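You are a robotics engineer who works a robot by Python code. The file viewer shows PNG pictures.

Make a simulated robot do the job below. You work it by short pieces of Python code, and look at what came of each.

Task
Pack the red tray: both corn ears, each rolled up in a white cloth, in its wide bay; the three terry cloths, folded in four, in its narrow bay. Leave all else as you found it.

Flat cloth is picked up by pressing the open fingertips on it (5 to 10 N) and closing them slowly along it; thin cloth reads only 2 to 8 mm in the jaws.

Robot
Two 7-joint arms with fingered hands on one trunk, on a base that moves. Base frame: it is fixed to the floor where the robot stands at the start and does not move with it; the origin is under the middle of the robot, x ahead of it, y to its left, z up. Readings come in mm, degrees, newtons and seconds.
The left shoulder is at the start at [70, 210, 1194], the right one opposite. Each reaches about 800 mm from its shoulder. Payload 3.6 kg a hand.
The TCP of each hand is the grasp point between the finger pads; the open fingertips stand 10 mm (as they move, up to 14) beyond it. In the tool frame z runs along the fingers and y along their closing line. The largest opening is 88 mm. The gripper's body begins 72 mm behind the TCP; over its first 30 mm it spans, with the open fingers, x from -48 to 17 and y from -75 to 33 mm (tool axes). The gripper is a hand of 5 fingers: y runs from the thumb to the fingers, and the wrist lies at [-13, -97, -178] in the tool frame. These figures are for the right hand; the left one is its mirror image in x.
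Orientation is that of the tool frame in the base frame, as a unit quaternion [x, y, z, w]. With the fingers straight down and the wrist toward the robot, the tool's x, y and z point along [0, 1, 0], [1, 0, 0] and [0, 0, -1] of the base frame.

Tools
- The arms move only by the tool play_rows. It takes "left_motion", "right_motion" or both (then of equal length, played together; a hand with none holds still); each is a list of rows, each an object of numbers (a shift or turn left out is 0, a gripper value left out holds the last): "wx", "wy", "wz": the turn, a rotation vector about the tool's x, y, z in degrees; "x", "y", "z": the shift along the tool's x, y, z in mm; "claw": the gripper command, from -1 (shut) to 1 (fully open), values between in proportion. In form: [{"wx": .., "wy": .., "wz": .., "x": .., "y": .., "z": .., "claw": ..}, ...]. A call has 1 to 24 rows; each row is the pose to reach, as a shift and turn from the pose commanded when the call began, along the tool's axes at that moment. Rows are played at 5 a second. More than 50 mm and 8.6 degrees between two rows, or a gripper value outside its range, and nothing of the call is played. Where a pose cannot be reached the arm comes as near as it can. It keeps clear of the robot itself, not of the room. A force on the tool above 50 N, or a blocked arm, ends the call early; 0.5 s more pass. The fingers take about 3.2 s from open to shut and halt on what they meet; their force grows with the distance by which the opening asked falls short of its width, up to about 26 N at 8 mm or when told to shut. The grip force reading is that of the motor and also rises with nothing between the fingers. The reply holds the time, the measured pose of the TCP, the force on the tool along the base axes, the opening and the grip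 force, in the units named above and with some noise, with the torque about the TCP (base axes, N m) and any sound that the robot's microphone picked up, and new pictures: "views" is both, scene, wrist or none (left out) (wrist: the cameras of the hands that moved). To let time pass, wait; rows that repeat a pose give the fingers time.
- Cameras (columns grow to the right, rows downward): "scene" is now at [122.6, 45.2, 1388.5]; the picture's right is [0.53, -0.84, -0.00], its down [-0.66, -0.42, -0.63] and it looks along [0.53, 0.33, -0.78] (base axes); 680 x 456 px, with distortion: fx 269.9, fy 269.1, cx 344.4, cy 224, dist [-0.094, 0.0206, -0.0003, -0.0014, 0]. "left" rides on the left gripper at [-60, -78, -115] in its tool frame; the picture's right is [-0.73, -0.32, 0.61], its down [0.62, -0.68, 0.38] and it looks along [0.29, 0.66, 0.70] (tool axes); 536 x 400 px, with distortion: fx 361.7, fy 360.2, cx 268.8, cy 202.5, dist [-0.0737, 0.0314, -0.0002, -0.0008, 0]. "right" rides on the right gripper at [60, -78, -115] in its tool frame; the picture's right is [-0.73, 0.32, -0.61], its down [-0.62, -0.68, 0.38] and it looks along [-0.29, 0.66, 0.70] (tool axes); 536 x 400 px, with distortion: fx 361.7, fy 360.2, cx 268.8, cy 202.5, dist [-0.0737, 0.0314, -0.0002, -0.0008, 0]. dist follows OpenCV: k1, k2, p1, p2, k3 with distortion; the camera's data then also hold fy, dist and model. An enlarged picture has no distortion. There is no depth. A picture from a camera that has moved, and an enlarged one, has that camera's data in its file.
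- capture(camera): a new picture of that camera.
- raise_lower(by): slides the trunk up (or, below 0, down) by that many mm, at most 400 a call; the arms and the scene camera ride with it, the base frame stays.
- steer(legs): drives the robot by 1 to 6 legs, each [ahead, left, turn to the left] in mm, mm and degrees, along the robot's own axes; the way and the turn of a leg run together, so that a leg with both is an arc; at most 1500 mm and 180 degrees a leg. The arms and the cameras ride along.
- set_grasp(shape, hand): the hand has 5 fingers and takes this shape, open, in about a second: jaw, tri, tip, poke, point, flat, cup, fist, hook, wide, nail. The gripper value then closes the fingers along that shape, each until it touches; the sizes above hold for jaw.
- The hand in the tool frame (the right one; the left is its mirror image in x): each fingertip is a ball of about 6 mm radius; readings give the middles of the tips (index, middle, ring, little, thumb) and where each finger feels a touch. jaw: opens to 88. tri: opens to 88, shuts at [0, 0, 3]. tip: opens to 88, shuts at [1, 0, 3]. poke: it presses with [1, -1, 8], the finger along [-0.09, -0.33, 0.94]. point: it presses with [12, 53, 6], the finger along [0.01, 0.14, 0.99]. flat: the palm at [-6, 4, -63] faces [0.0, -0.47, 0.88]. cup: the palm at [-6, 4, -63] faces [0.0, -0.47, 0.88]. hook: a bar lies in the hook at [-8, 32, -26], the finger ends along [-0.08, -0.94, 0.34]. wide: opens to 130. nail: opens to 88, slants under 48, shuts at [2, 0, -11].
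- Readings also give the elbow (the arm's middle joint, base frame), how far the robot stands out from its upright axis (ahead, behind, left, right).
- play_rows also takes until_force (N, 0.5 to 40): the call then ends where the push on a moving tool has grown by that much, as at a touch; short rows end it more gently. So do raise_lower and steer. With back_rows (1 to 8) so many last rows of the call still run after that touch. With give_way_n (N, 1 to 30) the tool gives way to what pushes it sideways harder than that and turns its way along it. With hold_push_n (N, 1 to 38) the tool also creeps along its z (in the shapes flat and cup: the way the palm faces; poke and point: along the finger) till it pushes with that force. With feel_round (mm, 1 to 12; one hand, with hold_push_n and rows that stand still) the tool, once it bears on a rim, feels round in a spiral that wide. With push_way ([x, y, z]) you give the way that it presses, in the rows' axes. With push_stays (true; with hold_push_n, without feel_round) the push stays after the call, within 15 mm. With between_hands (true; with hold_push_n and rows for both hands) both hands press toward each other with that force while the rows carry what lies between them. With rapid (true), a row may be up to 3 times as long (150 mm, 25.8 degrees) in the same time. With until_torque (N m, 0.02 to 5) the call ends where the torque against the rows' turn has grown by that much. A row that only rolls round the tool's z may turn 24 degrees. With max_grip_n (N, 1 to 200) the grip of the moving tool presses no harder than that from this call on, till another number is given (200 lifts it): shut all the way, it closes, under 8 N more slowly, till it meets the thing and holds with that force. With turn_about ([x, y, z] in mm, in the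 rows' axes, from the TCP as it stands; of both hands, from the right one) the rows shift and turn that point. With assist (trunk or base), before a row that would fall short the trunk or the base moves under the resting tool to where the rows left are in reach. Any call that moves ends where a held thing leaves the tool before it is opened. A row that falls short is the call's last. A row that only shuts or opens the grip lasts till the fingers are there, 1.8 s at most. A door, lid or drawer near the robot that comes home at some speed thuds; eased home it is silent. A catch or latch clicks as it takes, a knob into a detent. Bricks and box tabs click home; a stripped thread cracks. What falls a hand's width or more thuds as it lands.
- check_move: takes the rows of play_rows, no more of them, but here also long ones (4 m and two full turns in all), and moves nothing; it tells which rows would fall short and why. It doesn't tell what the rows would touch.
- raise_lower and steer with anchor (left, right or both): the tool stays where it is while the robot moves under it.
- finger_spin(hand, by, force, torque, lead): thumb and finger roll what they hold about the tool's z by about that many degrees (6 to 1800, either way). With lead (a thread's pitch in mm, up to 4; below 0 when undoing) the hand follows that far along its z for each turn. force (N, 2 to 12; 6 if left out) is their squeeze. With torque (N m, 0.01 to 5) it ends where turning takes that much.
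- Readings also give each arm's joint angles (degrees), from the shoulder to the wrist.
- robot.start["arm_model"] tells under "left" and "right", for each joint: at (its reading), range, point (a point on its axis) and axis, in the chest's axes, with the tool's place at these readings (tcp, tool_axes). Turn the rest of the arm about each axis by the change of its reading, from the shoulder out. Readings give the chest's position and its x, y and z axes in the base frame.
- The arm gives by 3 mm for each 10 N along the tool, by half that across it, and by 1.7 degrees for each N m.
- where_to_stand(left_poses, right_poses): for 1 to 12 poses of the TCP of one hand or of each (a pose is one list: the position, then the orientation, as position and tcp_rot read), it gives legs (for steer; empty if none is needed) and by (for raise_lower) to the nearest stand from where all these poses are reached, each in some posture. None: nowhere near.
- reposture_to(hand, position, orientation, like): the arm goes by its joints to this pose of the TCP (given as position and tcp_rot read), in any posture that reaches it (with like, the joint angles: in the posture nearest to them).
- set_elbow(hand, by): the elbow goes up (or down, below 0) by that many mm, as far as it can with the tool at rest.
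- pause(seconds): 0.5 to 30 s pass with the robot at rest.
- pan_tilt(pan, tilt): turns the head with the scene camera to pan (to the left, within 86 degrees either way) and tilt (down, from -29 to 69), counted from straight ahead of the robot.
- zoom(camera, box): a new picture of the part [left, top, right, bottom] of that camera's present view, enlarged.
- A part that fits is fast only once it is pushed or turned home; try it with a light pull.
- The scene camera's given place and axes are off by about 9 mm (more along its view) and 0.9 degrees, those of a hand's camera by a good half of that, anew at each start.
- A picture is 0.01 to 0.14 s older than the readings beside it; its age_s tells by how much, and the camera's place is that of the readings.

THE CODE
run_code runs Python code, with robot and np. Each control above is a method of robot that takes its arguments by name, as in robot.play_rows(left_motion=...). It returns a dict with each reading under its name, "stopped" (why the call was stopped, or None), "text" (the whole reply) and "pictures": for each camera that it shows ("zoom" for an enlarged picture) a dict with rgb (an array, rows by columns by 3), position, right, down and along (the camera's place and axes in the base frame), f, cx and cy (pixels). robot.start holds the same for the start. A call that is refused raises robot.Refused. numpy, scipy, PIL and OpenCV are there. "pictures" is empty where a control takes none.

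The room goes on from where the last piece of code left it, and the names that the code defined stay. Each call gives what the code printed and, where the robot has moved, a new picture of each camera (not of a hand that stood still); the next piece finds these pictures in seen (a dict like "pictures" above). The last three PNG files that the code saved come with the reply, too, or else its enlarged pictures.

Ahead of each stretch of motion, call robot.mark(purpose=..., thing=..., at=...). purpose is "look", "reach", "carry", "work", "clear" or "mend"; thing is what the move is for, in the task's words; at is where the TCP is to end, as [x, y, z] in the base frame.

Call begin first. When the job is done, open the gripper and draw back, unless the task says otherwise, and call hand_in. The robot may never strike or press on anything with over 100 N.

Request:
begin()

```text
The code runs in /workdir/runs/start0.
t: 0.0
left_position: [382.0, 421.2, 1107.3]
left_tcp_rot: [0.707, 0.707, -0.001, 0.0]
left_ft_force: [0.0, 0.0, 0.0]
left_torque: [0.0, 0.0, 0.0]
left_grip_width: 87.8
left_grip_force: 0.1
left_shape: jaw
left_fingertips: [[-5.1, 49.0, 2.6], [9.1, 49.9, 3.1], [22.8, 50.2, 0.5], [36.7, 48.2, -16.1], [-0.2, -51.3, 0.8]]
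left_joint angles: [-53.4, 75.2, 79.1, 126.3, 83.3, -80.8, 22.0]
left_elbow: [33.0, 514.0, 1159.0]
right_position: [414.6, -297.6, 1126.5]
right_tcp_rot: [0.707, 0.707, -0.001, -0.001]
right_ft_force: [-0.1, 0.0, 0.1]
right_torque: [0.0, -0.01, 0.0]
right_grip_width: 87.7
right_grip_force: 0.0
right_shape: jaw
right_fingertips: [[4.4, 49.1, 1.7], [-8.6, 50.6, 3.4], [-22.4, 50.5, 0.1], [-35.4, 47.7, -15.8], [0.0, -50.1, 1.0]]
right_joint angles: [-0.1, 105.2, 18.3, 133.8, 85.2, -67.5, 51.9]
right_elbow: [98.0, -504.0, 1283.0]
trunk travel left (down, up): [-729.0, 211.0]
robot x, y, heading: [0.0, -3.4, 0.1]
stands out: [480.0, 270.0, 580.0, 580.0]
chest position: [1.5, 0.4, 1193.5]
chest axes: [[1.0, 0.0, -0.0013], [0.0, 1.0, -0.0003], [0.0013, 0.0003, 1.0]]
head pan, tilt: [32.3, 51.2]
at 0 s; pictures: scene, right, left
```

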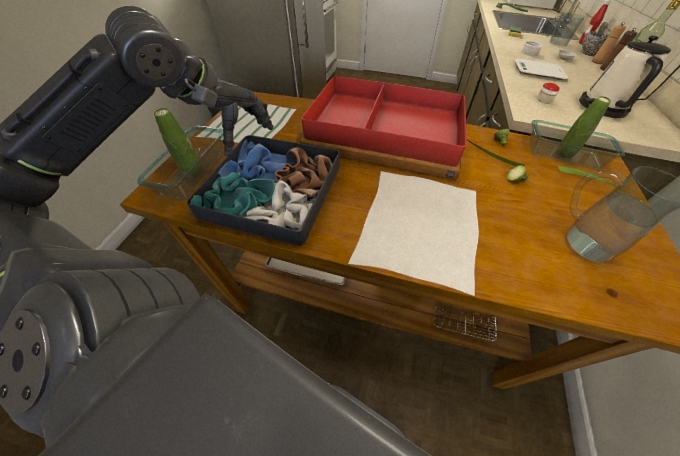

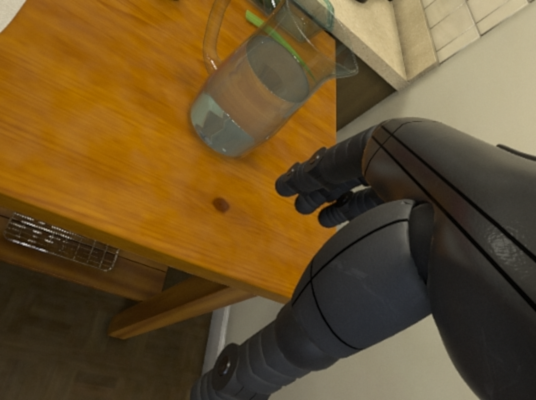

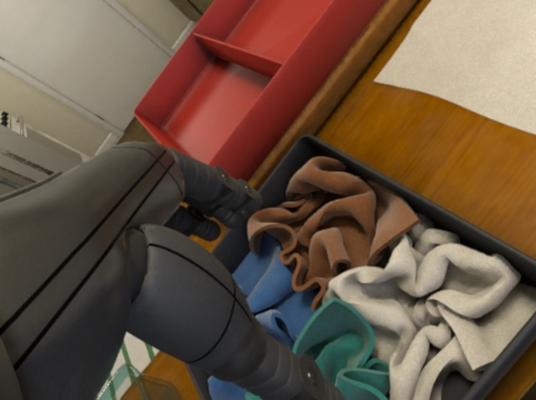

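```python
print(robot.start.keys())
for k,v in robot.start['pictures'].items():
    print(k,{a:b for a,b in v.items() if a!='rgb'})
print(robot.start['arm_model'])
from PIL import Image
def sv(p,name): Image.fromarray(p['rgb']).save(name)
z=robot.zoom(camera='scene',box=[120,80,360,260]); sv(z['pictures']['zoom'],'z1.png')
print({a:b for a,b in z['pictures']['zoom'].items() if a!='rgb'}, z['pictures']['zoom']['rgb'].shape)
z=robot.zoom(camera='scene',box=[280,60,520,310]); sv(z['pictures']['zoom'],'z2.png')
z=robot.zoom(camera='scene',box=[440,80,680,300]); sv(z['pictures']['zoom'],'z3.png')
```

```text
dict_keys(['stopped', 'text', 't', 'left_position', 'left_tcp_rot', 'left_ft_force', 'left_torque', 'left_grip_width', 'left_grip_force', 'left_shape', 'left_fingertips', 'left_joint angles', 'left_elbow', 'right_position', 'right_tcp_rot', 'right_ft_force', 'right_torque', 'right_grip_width', 'right_grip_force', 'right_shape', 'right_fingertips', 'right_joint angles', 'right_elbow', 'trunk travel left (down, up)', 'robot x, y, heading', 'stands out', 'chest position', 'chest axes', 'head pan, tilt', 'pictures', 'arm_model'])
scene {'position': array([ 122.6,   45.2, 1388.5]), 'right': array([ 5.349e-01, -8.449e-01, -4.000e-04]), 'down': array([-0.6596, -0.4173, -0.6251]), 'along': array([ 0.528 ,  0.3346, -0.7806]), 'f': 269.9, 'cx': 344.4, 'cy': 224.0, 'fy': 269.1, 'dist': array([-0.094 ,  0.0206, -0.0003, -0.0014,  0.    ]), 'model': 'radial', 'age_s': 0.025}
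right {'position': array([ 336.6, -237.3, 1242.8]), 'right': array([ 0.3236, -0.7258,  0.6069]), 'down': array([-0.6816, -0.6238, -0.3826]), 'along': array([ 0.6564, -0.2899, -0.6966]), 'f': 361.7, 'cx': 268.8, 'cy': 202.5, 'fy': 360.2, 'dist': array([-0.0737,  0.0314, -0.0002, -0.0008,  0.    ]), 'model': 'radial', 'age_s': 0.035}
left {'position': array([ 303.9,  361. , 1222.3]), 'right': array([-0.323 , -0.7263, -0.6067]), 'down': array([-0.6816,  0.6233, -0.3833]), 'along': array([ 0.6566,  0.2897, -0.6964]), 'f': 361.7, 'cx': 268.8, 'cy': 202.5, 'fy': 360.2, 'dist': array([-0.0737,  0.0314, -0.0002, -0.0008,  0.    ]), 'model': 'radial', 'age_s': 0.052}
{'left': {'at': [-53.4, 75.2, 79.06, 126.27, 83.34, -80.81, 22.04], 'range': [[-66.0, 170.0], [-23.0, 147.0], [-147.0, 147.0], [2.0, 144.0], [-164.0, 164.0], [-81.0, 81.0], [-172.0, 172.0]], 'point': [[68.5, 142.0, 0.3], [68.5, 209.9, 0.3], [49.6, 298.9, -13.7], [31.1, 513.8, -34.4], [118.3, 506.4, 8.8], [282.0, 433.1, 92.9], [315.2, 433.1, 49.0]], 'axis': [[0.0, -1.0, -0.0003], [0.5973, 0.0002, -0.802], [0.2049, -0.9669, 0.1523], [0.4393, -0.0482, -0.8971], [-0.8264, 0.3699, -0.4246], [-0.299, -0.9272, -0.2258], [-0.603, 0.0001, 0.7978]], 'slides': [False, False, False, False, False, False, False], 'tcp': [379.1, 420.5, -84.8], 'tool_axes': [[-0.0004, 1.0, -0.0005], [1.0, 0.0004, 0.0015], [0.0015, -0.0005, -1.0]]}, 'right': {'at': [-0.05, 105.22, 18.28, 133.82, 85.19, -67.47, 51.93], 'range': [[-66.0, 170.0], [-23.0, 147.0], [-147.0, 147.0], [2.0, 144.0], [-164.0, 164.0], [-81.0, 81.0], [-172.0, 172.0]], 'point': [[68.5, -142.7, 0.2], [68.5, -210.7, 0.2], [68.5, -299.5, 24.3], [96.1, -504.3, 89.4], [179.1, -455.1, 104.5], [314.7, -311.0, 111.8], [347.9, -311.0, 67.9]], 'axis': [[0.0, -1.0, -0.0003], [-1.0, 0.0, -0.0004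], [-0.0001, -0.965, 0.2622], [-0.314, 0.249, 0.9162], [0.6851, 0.7275, 0.0371], [0.6287, -0.6162, 0.4744], [0.6024, 0.0001, -0.7982]], 'slides': [False, False, False, False, False, False, False], 'tcp': [411.7, -298.4, -65.9], 'tool_axes': [[-0.0005, 1.0, -0.0002], [1.0, 0.0005, 0.0007], [0.0007, -0.0002, -1.0]]}}
{'position': array([ 122.6,   45.2, 1388.5]), 'right': array([ 5.349e-01, -8.449e-01, -4.000e-04]), 'down': array([-0.6596, -0.4173, -0.6251]), 'along': array([ 0.528 ,  0.3346, -0.7806]), 'f': 630.3, 'cx': 604.7, 'cy': 365.5, 'age_s': 0.025} (455, 680, 3)
at 0 s; pictures: z1.png, z2.png, z3.png
```

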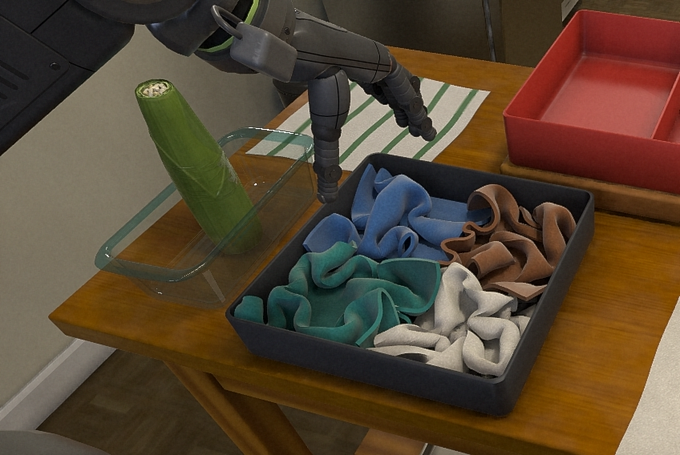

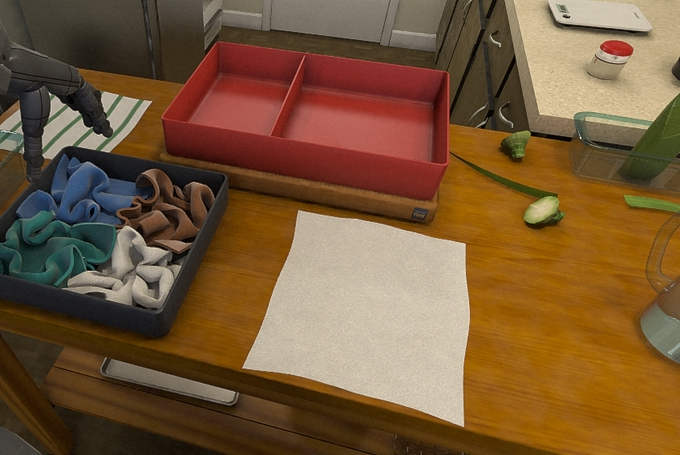

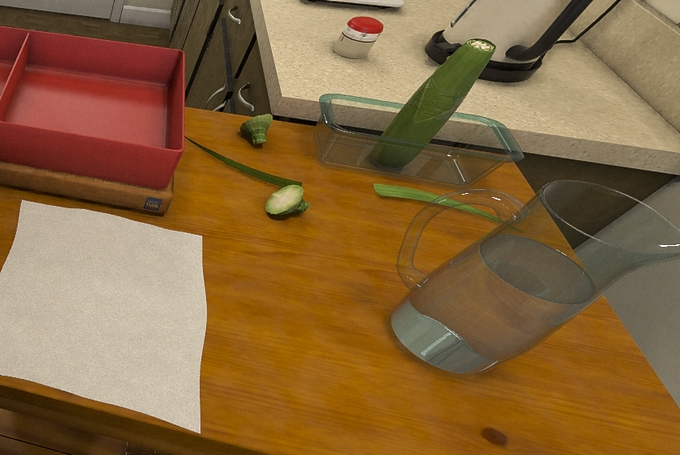

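```python
import cv2, json
from scipy.spatial.transform import Rotation as Rot
np.set_printoptions(precision=1, suppress=True, linewidth=160)
def ray(p,u,v):
    fx=p['f']; fy=p.get('fy',fx)
    if 'dist' in p and p['dist'] is not None:
        K=np.array([[fx,0,p['cx']],[0,fy,p['cy']],[0,0,1.]])
        xy=cv2.undistortPointsIter(np.array([[[u,v]]],float),K,np.array(p['dist'],float),None,None,(cv2.TERM_CRITERIA_COUNT|cv2.TERM_CRITERIA_EPS,50,1e-9))[0,0]
    else: xy=np.array([(u-p['cx'])/fx,(v-p['cy'])/fy])
    d=np.array(p['along'])+xy[0]*np.array(p['right'])+xy[1]*np.array(p['down'])
    return np.array(p['position'],float), d/np.linalg.norm(d)
def onz(p,u,v,z):
    o,d=ray(p,u,v); return o+d*(z-o[2])/d[2]
def tri(*obs):
    A=np.zeros((3,3)); b=np.zeros(3); rs=[]
    for p,u,v in obs:
        o,d=ray(p,u,v); M=np.eye(3)-np.outer(d,d); A+=M; b+=M@o; rs.append((o,M))
    X=np.linalg.solve(A,b)
    return X,[round(float(np.linalg.norm(M@(X-o))),1) for o,M in rs]
def proj(p,X):
    X=np.atleast_2d(np.array(X,float))-np.array(p['position'])
    c=np.stack([X@np.array(p['right']),X@np.array(p['down']),X@np.array(p['along'])],1)
    x=c[:,0]/c[:,2]; y=c[:,1]/c[:,2]
    if 'dist' in p and p['dist'] is not None:
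        k1,k2,p1,p2,k3=p['dist']; r2=x*x+y*y; g=1+k1*r2+k2*r2*r2+k3*r2**3
        x,y=x*g+2*p1*x*y+p2*(r2+2*x*x), y*g+p1*(r2+2*y*y)+2*p2*x*y
    return np.stack([p['f']*x+p['cx'],p.get('fy',p['f'])*y+p['cy']],1)
def zoom(cam,box,name=None):
    p=robot.zoom(camera=cam,box=box)['pictures']['zoom']
    if name: sv(p,name)
    return p
def cap(cam):
    return robot.capture(camera=cam)['pictures'][cam]
S0=robot.start['pictures']['scene'];L0=robot.start['pictures']['left'];R0=robot.start['pictures']['right']
a=zoom('left',[250,0,536,220],'a.png')
b=zoom('scene',[290,120,410,210],'b.png')
c=zoom('right',[0,0,400,300],'c.png')
```

```text
at 0 s; pictures: a.png, b.png, c.png
```

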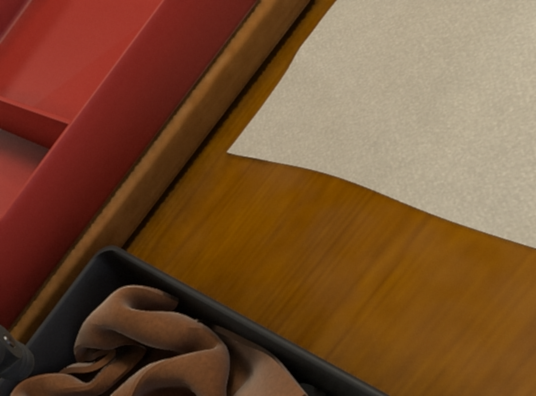

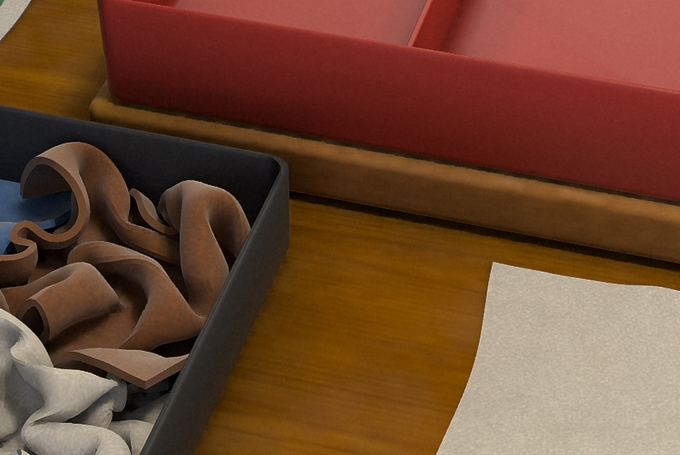

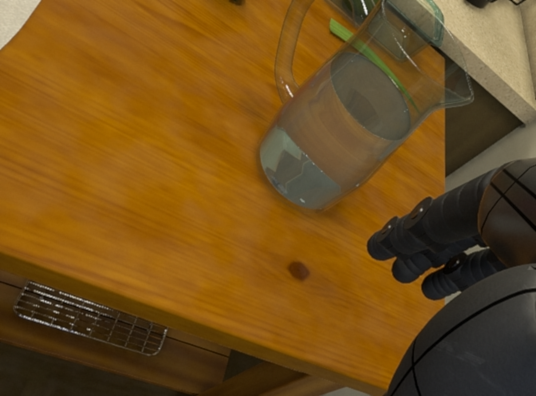

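```python
print('cloth corner',tri((a,227,152),(b,493,263)))
print('bin corner',tri((a,110,248),(b,283,160)))
print('knot',tri((c,298,270),(S0,612,292.5)))
print('divider',tri((a,68,124),(b,412,46)))
```

```text
cloth corner (array([713.6, 290.9, 847.8]), [6.5, 6.5])
bin corner (array([653.1, 404.6, 913.5]), [8.6, 8.6])
knot (array([ 617.2, -328.7,  880.8]), [1.8, 1.8])
divider (array([746.3, 371.8, 951.1]), [5.8, 5.8])
at 0 s; pictures: none, as the robot has not moved
```

```python
def topdown(p,z,xr,yr,s=1.0,name=None,grid=50):
    # image: up = +x, left = +y
    H=int((xr[1]-xr[0])*s); W=int((yr[1]-yr[0])*s)
    xs=xr[1]-(np.arange(H)+.5)/s; ys=yr[1]-(np.arange(W)+.5)/s
    X,Y=np.meshgrid(xs,ys,indexing='ij')
    P=np.stack([X.ravel(),Y.ravel(),np.full(X.size,z)],1)
    uv=proj(p,P).astype(np.float32)
    dep=(P-np.array(p['position']))@np.array(p['along'])
    uv[dep<=1]=-1
    im=cv2.remap(p['rgb'],uv[:,0].reshape(H,W),uv[:,1].reshape(H,W),cv2.INTER_CUBIC)
    im=np.ascontiguousarray(im)
    if grid:
        ov=im.copy()
        for x in range(int(np.ceil(xr[0]/grid))*grid,int(xr[1])+1,grid):
            r=int((xr[1]-x)*s); cv2.line(ov,(0,r),(W,r),(255,255,0) if x%100==0 else (160,160,160),1)
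        for y in range(int(np.ceil(yr[0]/grid))*grid,int(yr[1])+1,grid):
            c_=int((yr[1]-y)*s); cv2.line(ov,(c_,0),(c_,H),(255,255,0) if y%100==0 else (160,160,160),1)
        im=cv2.addWeighted(im,0.7,ov,0.3,0)
        for x in range(int(np.ceil(xr[0]/grid))*grid,int(xr[1])+1,grid):
            cv2.putText(im,str(x),(2,int((xr[1]-x)*s)-2),0,0.4,(0,255,255),1)
        for y in range(int(np.ceil(yr[0]/grid))*grid,int(yr[1])+1,grid):
            cv2.putText(im,str(y),(int((yr[1]-y)*s)+2,12),0,0.35,(0,255,255),1)
    if name: Image.fromarray(im).save(name)
    return im
topdown(S0,865,(200,1200),(-600,1000),0.8,'td.png',100);
```

```text
at 0 s; pictures: td.png
```

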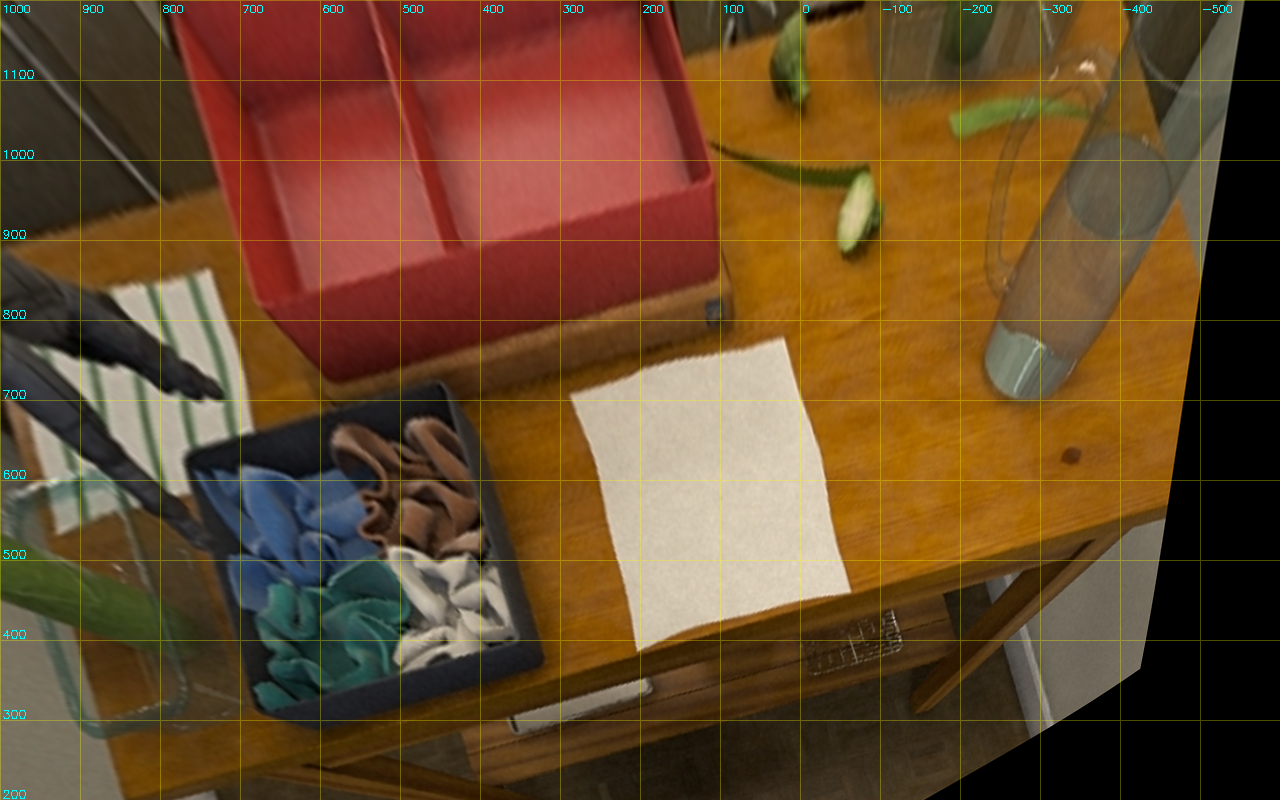

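```python
import datetime
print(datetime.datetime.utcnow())
a=zoom('scene',[185,130,345,250],'a.png')
b=zoom('scene',[130,95,240,205],'b.png')
c=zoom('scene',[520,85,630,180],'c.png')
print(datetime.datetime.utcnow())
```

```text
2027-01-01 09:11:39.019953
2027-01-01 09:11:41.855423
at 0 s; pictures: a.png, b.png, c.png
```

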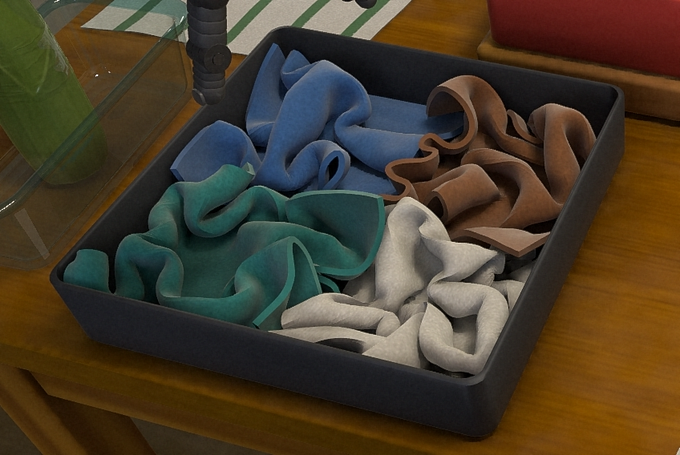

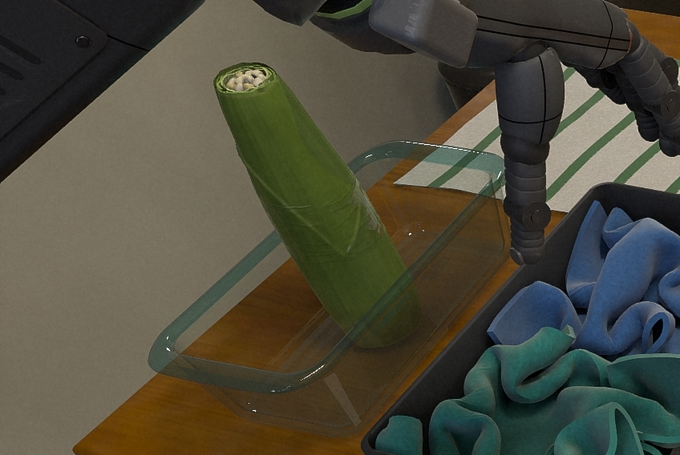

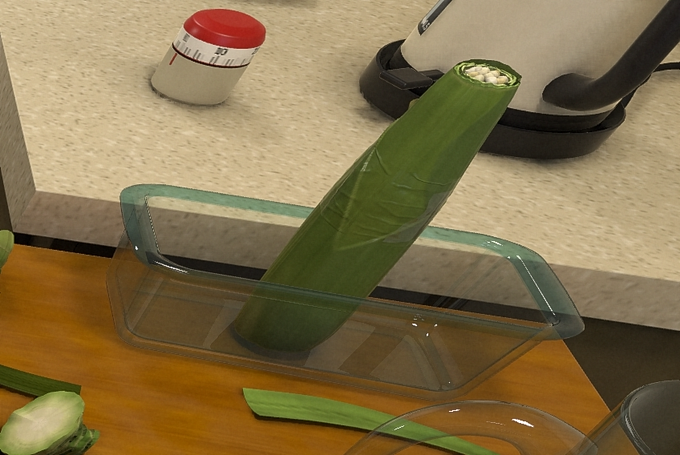

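```python
TH=np.radians(15.5)
def setTH(t):
    global TH,RT
    TH=t; RT=Rot.from_euler('z',TH).as_matrix()
setTH(TH)
def T(X): return np.array(X,float)@RT      # base->table
def B(X): return np.array(X,float)@RT.T    # table->base
for n,(u,v,z) in dict(footR=(493,387,0),footL=(245,315,0),shelfL=(235,280,200),shelfR=(525,360,200),shelfL3=(235,280,300),shelfR3=(525,360,300),tblFL=(122,204,865),tblF2=(400,273,865),tblF3=(670,337,865)).items():
    print(n,T(onz(S0,u,v,z)))
for z in (850,865,880):
    print(z,'earL base',T(onz(b,378,328,z+5)),'earR base',T(onz(c,272,340,z+5)))
for h in (1030,1050,1070):
    print(h,'earL top',T(onz(b,245,78,h)),'earR top',T(onz(c,487,73,h)))
print(robot.start['text'][:200])
```

```text
footR [ 465.5 -607.3    0. ]
footL [451.7 656.3   0. ]
shelfL [547.2 698.5 200. ]
shelfR [ 557.1 -654.9  200. ]
shelfL3 [512.1 640.7 300. ]
shelfR3 [ 521.2 -598.9  300. ]
tblFL [419.5 751.8 865. ]
tblF2 [435.  -23.7 865. ]
tblF3 [ 440.8 -585.6  865. ]
850 earL base [596.2 647.6 855. ] earR base [1052.6 -506.2  855. ]
865 earL base [583.1 629.7 870. ] earR base [1026.7 -491.7  870. ]
880 earL base [570.  611.8 885. ] earR base [1000.8 -477.2  885. ]
1030 earL top [ 640.1  694.6 1030. ] earR top [1130.1 -548.8 1030. ]
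1050 earL top [ 611.7  656.4 1050. ] earR top [1074.3 -517.6 1050. ]
1070 earL top [ 583.2  618.3 1070. ] earR top [1018.5 -486.4 1070. ]
t: 0.0
left_position: [382.0, 421.2, 1107.3]
left_tcp_rot: [0.707, 0.707, -0.001, 0.0]
left_ft_force: [0.0, 0.0, 0.0]
left_torque: [0.0, 0.0, 0.0]
left_grip_width: 87.8
left_grip_force: 0.1
left_shape
at 0 s; pictures: none, as the robot has not moved
```

```python
robot.mark(purpose='reach',thing='left corn ear (stand square to the table)',at=[340,520,1107])
r=robot.steer(legs=[[80,0,15.5]])
print(r['text'])
S1=r['pictures']['scene']
```

```text
t: 2.0
left_position: [333.3, 518.8, 1107.4]
left_tcp_rot: [0.605, 0.796, -0.001, 0.0]
left_ft_force: [0.0, -0.4, -0.2]
left_torque: [0.05, -0.02, 0.04]
left_grip_width: 87.8
left_grip_force: 0.0
left_shape: jaw
left_fingertips: [[-5.1, 49.0, 2.6], [9.1, 49.9, 3.1], [22.8, 50.2, 0.5], [36.7, 48.2, -16.1], [-0.2, -51.3, 0.8]]
left_joint angles: [-53.4, 75.2, 79.1, 126.2, 83.4, -80.9, 22.0]
left_elbow: [-28.0, 515.0, 1159.0]
right_position: [556.3, -165.4, 1126.7]
right_tcp_rot: [0.605, 0.796, -0.001, 0.0]
right_ft_force: [0.6, -0.4, -0.6]
right_torque: [0.08, 0.04, 0.04]
right_grip_width: 87.7
right_grip_force: 0.1
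right_shape: jaw
right_fingertips: [[4.4, 49.1, 1.7], [-8.6, 50.6, 3.4], [-22.4, 50.5, 0.1], [-35.4, 47.7, -15.8], [0.0, -50.1, 1.0]]
right_joint angles: [0.0, 105.2, 18.2, 133.9, 85.2, -67.5, 51.9]
right_elbow: [307.0, -449.0, 1283.0]
trunk travel left (down, up): [-729.0, 211.0]
robot x, y, heading: [79.3, 12.3, 15.3]
stands out: [480.0, 270.0, 580.0, 580.0]
chest position: [79.1, 11.7, 1193.5]
chest axes: [[0.9638, 0.2667, -0.0007], [-0.2667, 0.9638, -0.0003], [0.0006, 0.0005, 1.0]]
head pan, tilt: [32.3, 51.2]
at 2 s; pictures: scene, right, left
```

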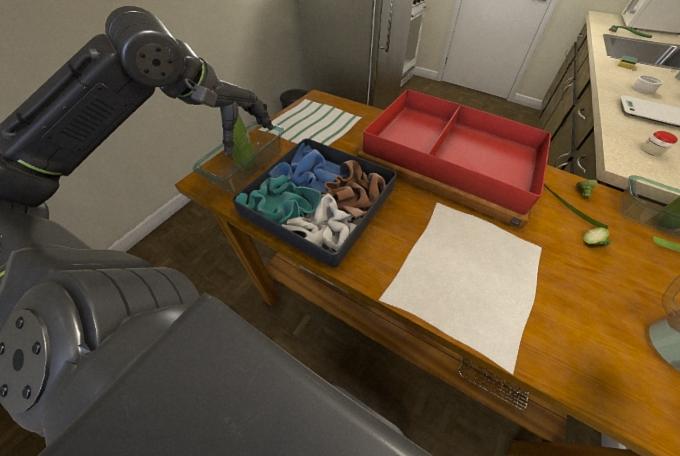

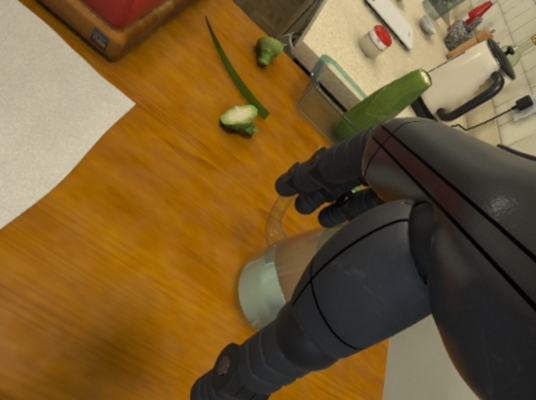

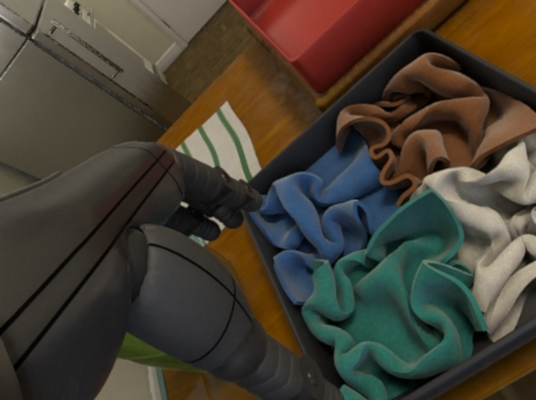

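```python
L1=seen['left'];R1=seen['right'];S1=seen['scene']
def crop(p,box,s,name=None):
    # local enlargement keeping distortion; returns camera dict
    l,t,r_,b_=box
    M=np.array([[s,0,-l*s],[0,s,-t*s]],float)
    im=cv2.warpAffine(p['rgb'],M,(int((r_-l)*s),int((b_-t)*s)),flags=cv2.INTER_CUBIC)
    q=dict(p); q['rgb']=im; q['f']=p['f']*s; q['fy']=p.get('fy',p['f'])*s; q['cx']=(p['cx']-l)*s; q['cy']=(p['cy']-t)*s
    if name: sv(q,name)
    return q
s1a=crop(S1,[340,80,620,390],3,'a.png')
r1a=crop(R1,[0,0,450,240],2.5,'b.png')
s1b=crop(S1,[170,80,410,280],4,'c.png')
```

```text
at 2 s; pictures: a.png, b.png, c.png
```

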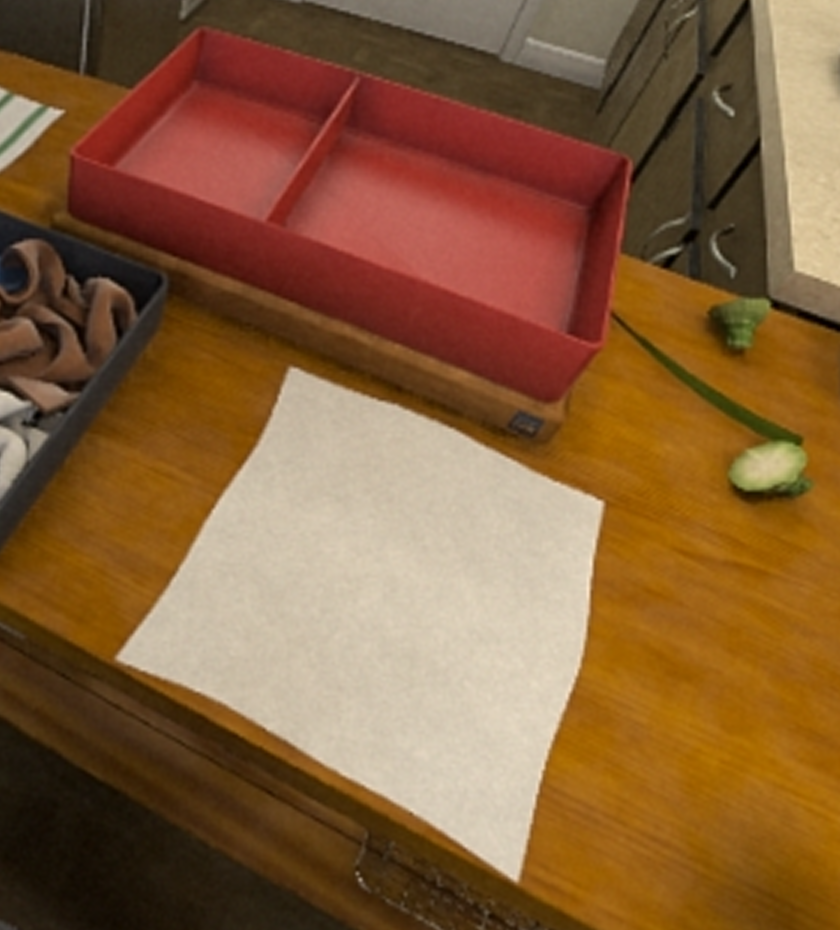

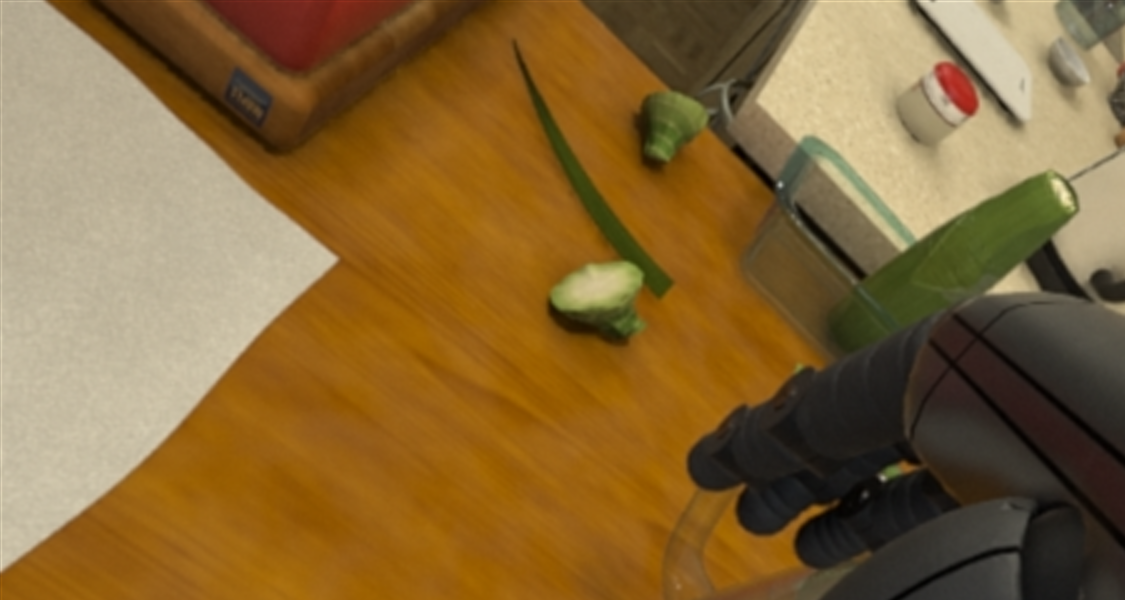

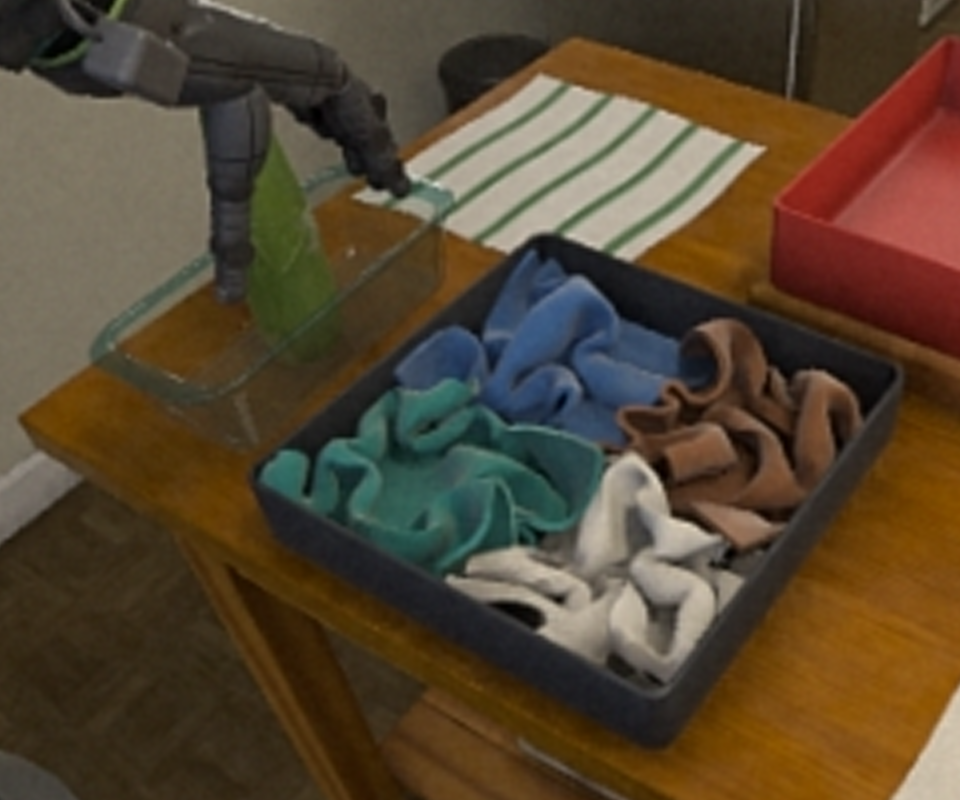

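```python
s0a=crop(S0,[290,60,630,310],3,'a.png')
s0b=crop(S0,[115,80,355,260],4,'b.png')
l1a=crop(L1,[150,0,536,400],2.5,'c.png')
```

```text
at 2 s; pictures: a.png, b.png, c.png
```

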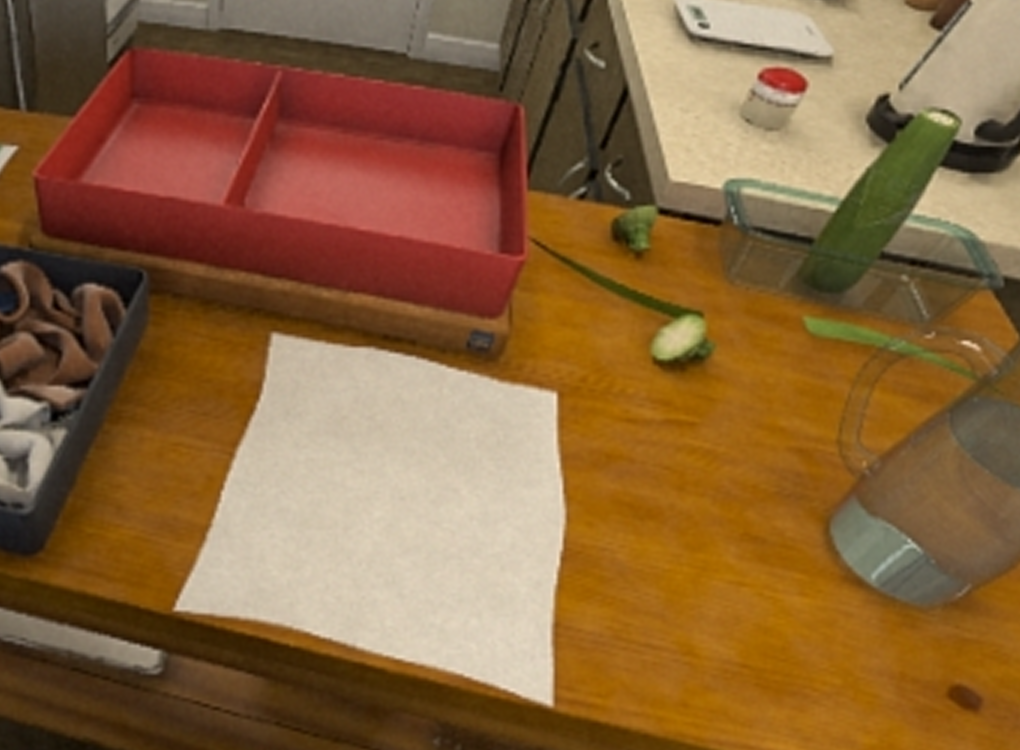

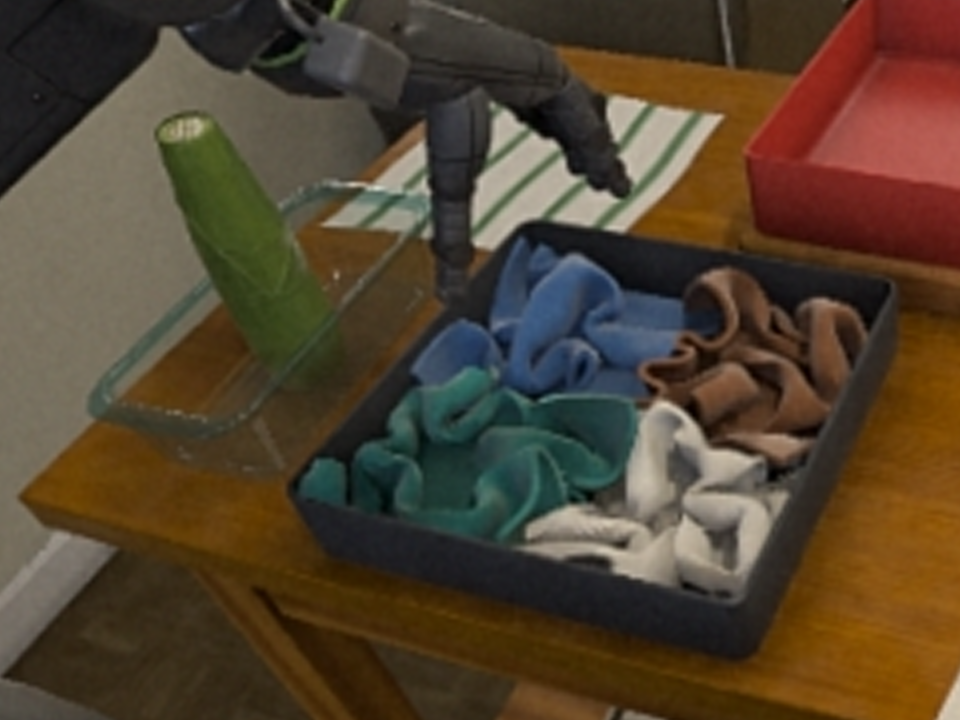

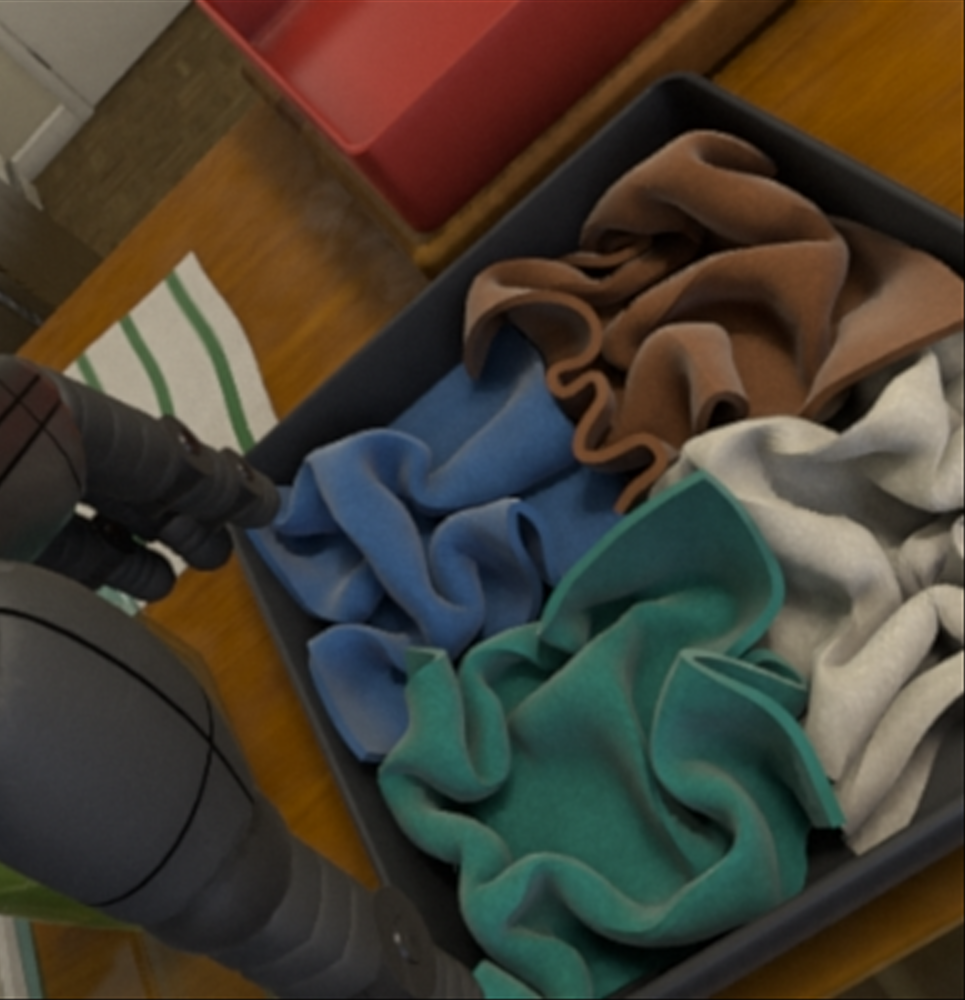

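```python
l0a=crop(L0,[120,0,536,400],2.5,'d.png')
```

```text
at 2 s; pictures: d.png
```

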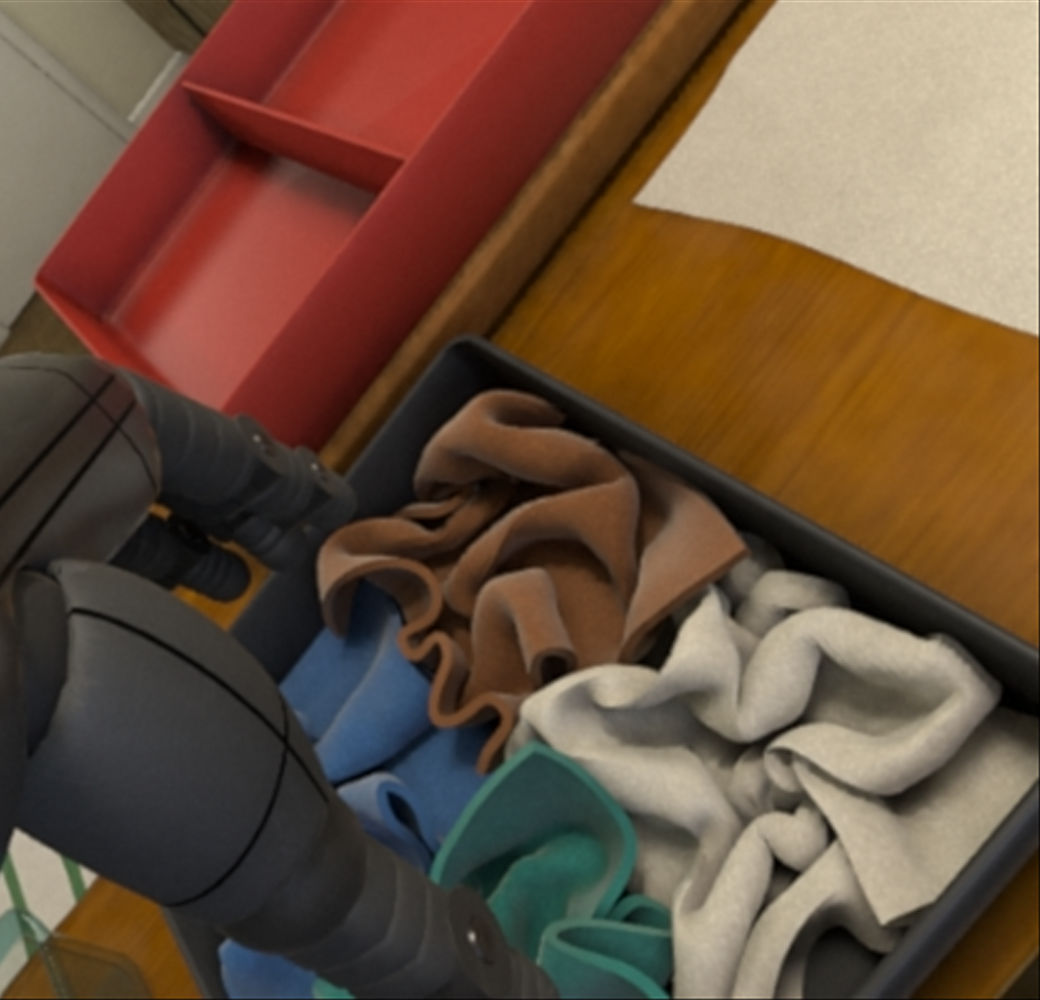

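```python
from scipy.optimize import least_squares
CORR={'scene':np.zeros(6),'left':np.zeros(6),'right':np.zeros(6)}
def corr(p,cam,c=None):
    if p.get('corrected'): 
        p=p['raw_pose']|{k:v for k,v in p.items() if k not in('position','right','down','along','corrected','raw_pose')}
    c=CORR[cam] if c is None else c
    A=np.stack([p['right'],p['down'],p['along']],1)
    U,_,Vt=np.linalg.svd(A); A=U@Vt
    A2=A@Rot.from_rotvec(np.radians(c[3:])).as_matrix()
    q=dict(p); q['raw_pose']={k:p[k] for k in('position','right','down','along')}
    q['position']=np.array(p['position'])+A@c[:3]; q['right'],q['down'],q['along']=A2.T; q['corrected']=True
    return q
def tool2base(rd,h,x): return np.array(rd[h+'_position'])+Rot.from_quat(rd[h+'_tcp_rot']).apply(x)
st=robot.start; r1=r
OBS={ # name: list of (cam,pic,u,v)
'cFL':[('scene',s0a,272,333),('scene',s1a,290,367),('left',l0a,634,202)],
'cFR':[('scene',s0a,557,393),('scene',s1a,604,503),('right',r1a,340,259)],
'cNL':[('scene',s0a,174,610),('scene',s1a,116,658)],
'cNR':[('scene',s0a,553,706),('scene',s1a,518,882)],
'label':[('scene',s0a,481,341),('scene',s1a,525,424),('right',r1a,248,98)],
'divN':[('scene',s0a,227,204),('scene',s1a,269,222),('left',l0a,405,160)],
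'divF':[('scene',s0a,279,69),('scene',s1a,358,76),('left',l0a,184,84)],
'trayFL':[('scene',s0a,132,48),('scene',s1a,200,29),('left',l0a,36,283)],
'trayNL':[('scene',s0a,35,177),('scene',s1a,71,153),('left',l1a,354,155)],
'towel':[('scene',s0b,723,115),('scene',s1b,766,149),('left',l1a,192,252)],
'gcorner':[('scene',s0b,636,399),('scene',s1b,602,446),('left',l1a,703,471),('left',l0a,536,742)],
'binFR':[('scene',s0b,893,281),('scene',s1b,900,367),('left',l1a,678,73),('left',l0a,466,338)],
'earR':[('scene',s0a,941,119),('right',r1a,1063,195)],
'timer':[('scene',s0a,782,80),('right',r1a,957,88)],
'leaf':[('scene',s0a,531,238),('right',r1a,514,39)],
'stump':[('scene',s0a,679,336),('scene',s1a,768,464),('right',r1a,597,287)],
'knot':[('scene',s0a,965,697),('right',R0,221.5,205)],
'bcorner':[('scene',s0b,780,468),('scene',s1b,741,550),('left',l0a,747,552)],
}
FIX=[('scene',s0b,452,294,tool2base(st,'left',st['left_fingertips'][4])),('scene',s0b,620,186,tool2base(st,'left',st['left_fingertips'][0])),
     ('scene',s1b,230,291,tool2base(r1,'left',r1['left_fingertips'][4])),('scene',s1b,399,185,tool2base(r1,'left',r1['left_fingertips'][0])),
     ('right',r1a,714,463,tool2base(r1,'right',r1['right_fingertips'][0])),('right',r1a,762,510,tool2base(r1,'right',r1['right_fingertips'][1])),('right',r1a,820,543,tool2base(r1,'right',r1['right_fingertips'][2])),
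     ('left',l1a,254,501,tool2base(r1,'left',r1['left_fingertips'][0])),('left',l1a,207,545,tool2base(r1,'left',r1['left_fingertips'][1])),('left',l1a,151,577,tool2base(r1,'left',r1['left_fingertips'][2]))]
ONTABLE=['cFL','cFR','cNL','cNR','towel','knot']
def bundle(extra=None,ztab=None):
    names=list(OBS); X0=[tri(*[(p,u,v) for _,p,u,v in OBS[n]])[0] for n in names]
    x0=np.concatenate([np.zeros(18),[865],np.ravel(X0)])
    def res(x):
        C={'scene':x[:6],'left':x[6:12],'right':x[12:18]}; X=x[19:].reshape(-1,3); out=[]
        for n,Xi in zip(names,X):
            for cam,p,u,v in OBS[n]:
                s=p['f']/(270 if cam=='scene' else 361.7)
                out+=list((proj(corr(p,cam,C[cam]),Xi)[0]-[u,v])/s/0.7)
            if n in ONTABLE: out.append((Xi[2]-x[18])/1.5)
        for cam,p,u,v,Xi in FIX:
            s=p['f']/(270 if cam=='scene' else 361.7)
            out+=list((proj(corr(p,cam,C[cam]),Xi)[0]-[u,v])/s/(1.5 if cam=='scene' else 2.5))
        out+=list(x[:6]/[5,5,8,.6,.6,.6])+list(x[6:12]/[3,3,5,.35,.35,.35])+list(x[12:18]/[3,3,5,.35,.35,.35])
        if ztab is not None: out.append((x[18]-ztab)/0.7)
        return np.array(out)
    s=least_squares(res,x0,loss='soft_l1')
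    return s,names
s,names=bundle()
print(s.cost,len(s.fun)); 
with np.printoptions(precision=2): print(s.x[:6],s.x[6:12],s.x[12:18],s.x[18])
for n,X in zip(names,s.x[19:].reshape(-1,3)): print(n,T(X))
print(s.fun)
```

```text
14.581526710669161 144
[-0.4   3.29 -2.01 -0.26 -0.3  -0.68] [-1.37 -5.71 -5.48  0.21  0.22  0.05] [ 0.94  0.65  6.14 -0.23  0.01 -0.13] 867.5774095096378
cFL [742.9  91.7 867.4]
cFR [ 745.3 -182.6  867.9]
cNL [417.7  92.  867.5]
cNR [ 421.1 -183.   867.6]
label [ 767.  -102.5  890.7]
divN [794.3 157.1 966.5]
divF [1075.4  167.2  977.3]
trayFL [1081.1  351.8  976.5]
trayNL [773.1 342.8 976.8]
towel [1003.2  480.3  867.6]
gcorner [545.4 324.5 938.5]
binFR [716.1 213.6 928.7]
earR [1024.  -479.7 1066.4]
timer [1337.1 -446.   965.1]
leaf [ 986.7 -151.8  878.7]
stump [ 838.2 -292.7  892.5]
knot [ 516.2 -492.1  867.5]
bcorner [539.1 224.6 919.1]
[-0.1  0.1 -0.  -0.5  0.2 -0.1 -0.1 -0.   0.1 -0.2 -0.7 -0.   0.4  0.2  0.1 -0.4 -0.2  0.3 -0.  -0.1  0.   0.1 -0.   0.  -0.3  0.2  0.2  0.2  0.1 -0.1 -0.1
  0.4  0.2 -0.8  0.2  0.1  0.1  0.7 -0.1 -0.  -0.3 -0.1 -0.7  0.1  0.5 -0.7  0.3  0.1 -0.1 -1.   0.2 -0.1  0.2  0.3  0.3  0.1 -0.1 -0.7  0.2  0.2  0.  -0.9
  0.7  0.2  1.8  0.2 -0.3 -0.7  0.1 -0.3  1.6 -0.2  1.9 -0.1 -0.5 -0.5 -0.   0.1 -0.1 -0.1  0.   0.  -0.  -0.   0.   0.1 -0.8 -0.2  0.3 -0.2  0.5  0.   0.6
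  0.3 -0.5  0.1 -0.2 -0.1  0.1 -0.   1.  -1.2 -0.   0.1  0.1  0.4  0.  -1.1  0.   0.1  0.3 -0.5  0.1  0.3  0.6  0.6 -0.2 -0.6 -0.2 -0.1 -0.   0.3 -0.1 -0.4
  0.4 -0.1 -0.1  0.7 -0.3 -0.4 -0.5 -1.1 -0.5 -1.9 -1.1  0.6  0.6  0.1  0.3  0.2  1.2 -0.6  0.  -0.4]
at 2 s; pictures: none, as the robot has not moved
```

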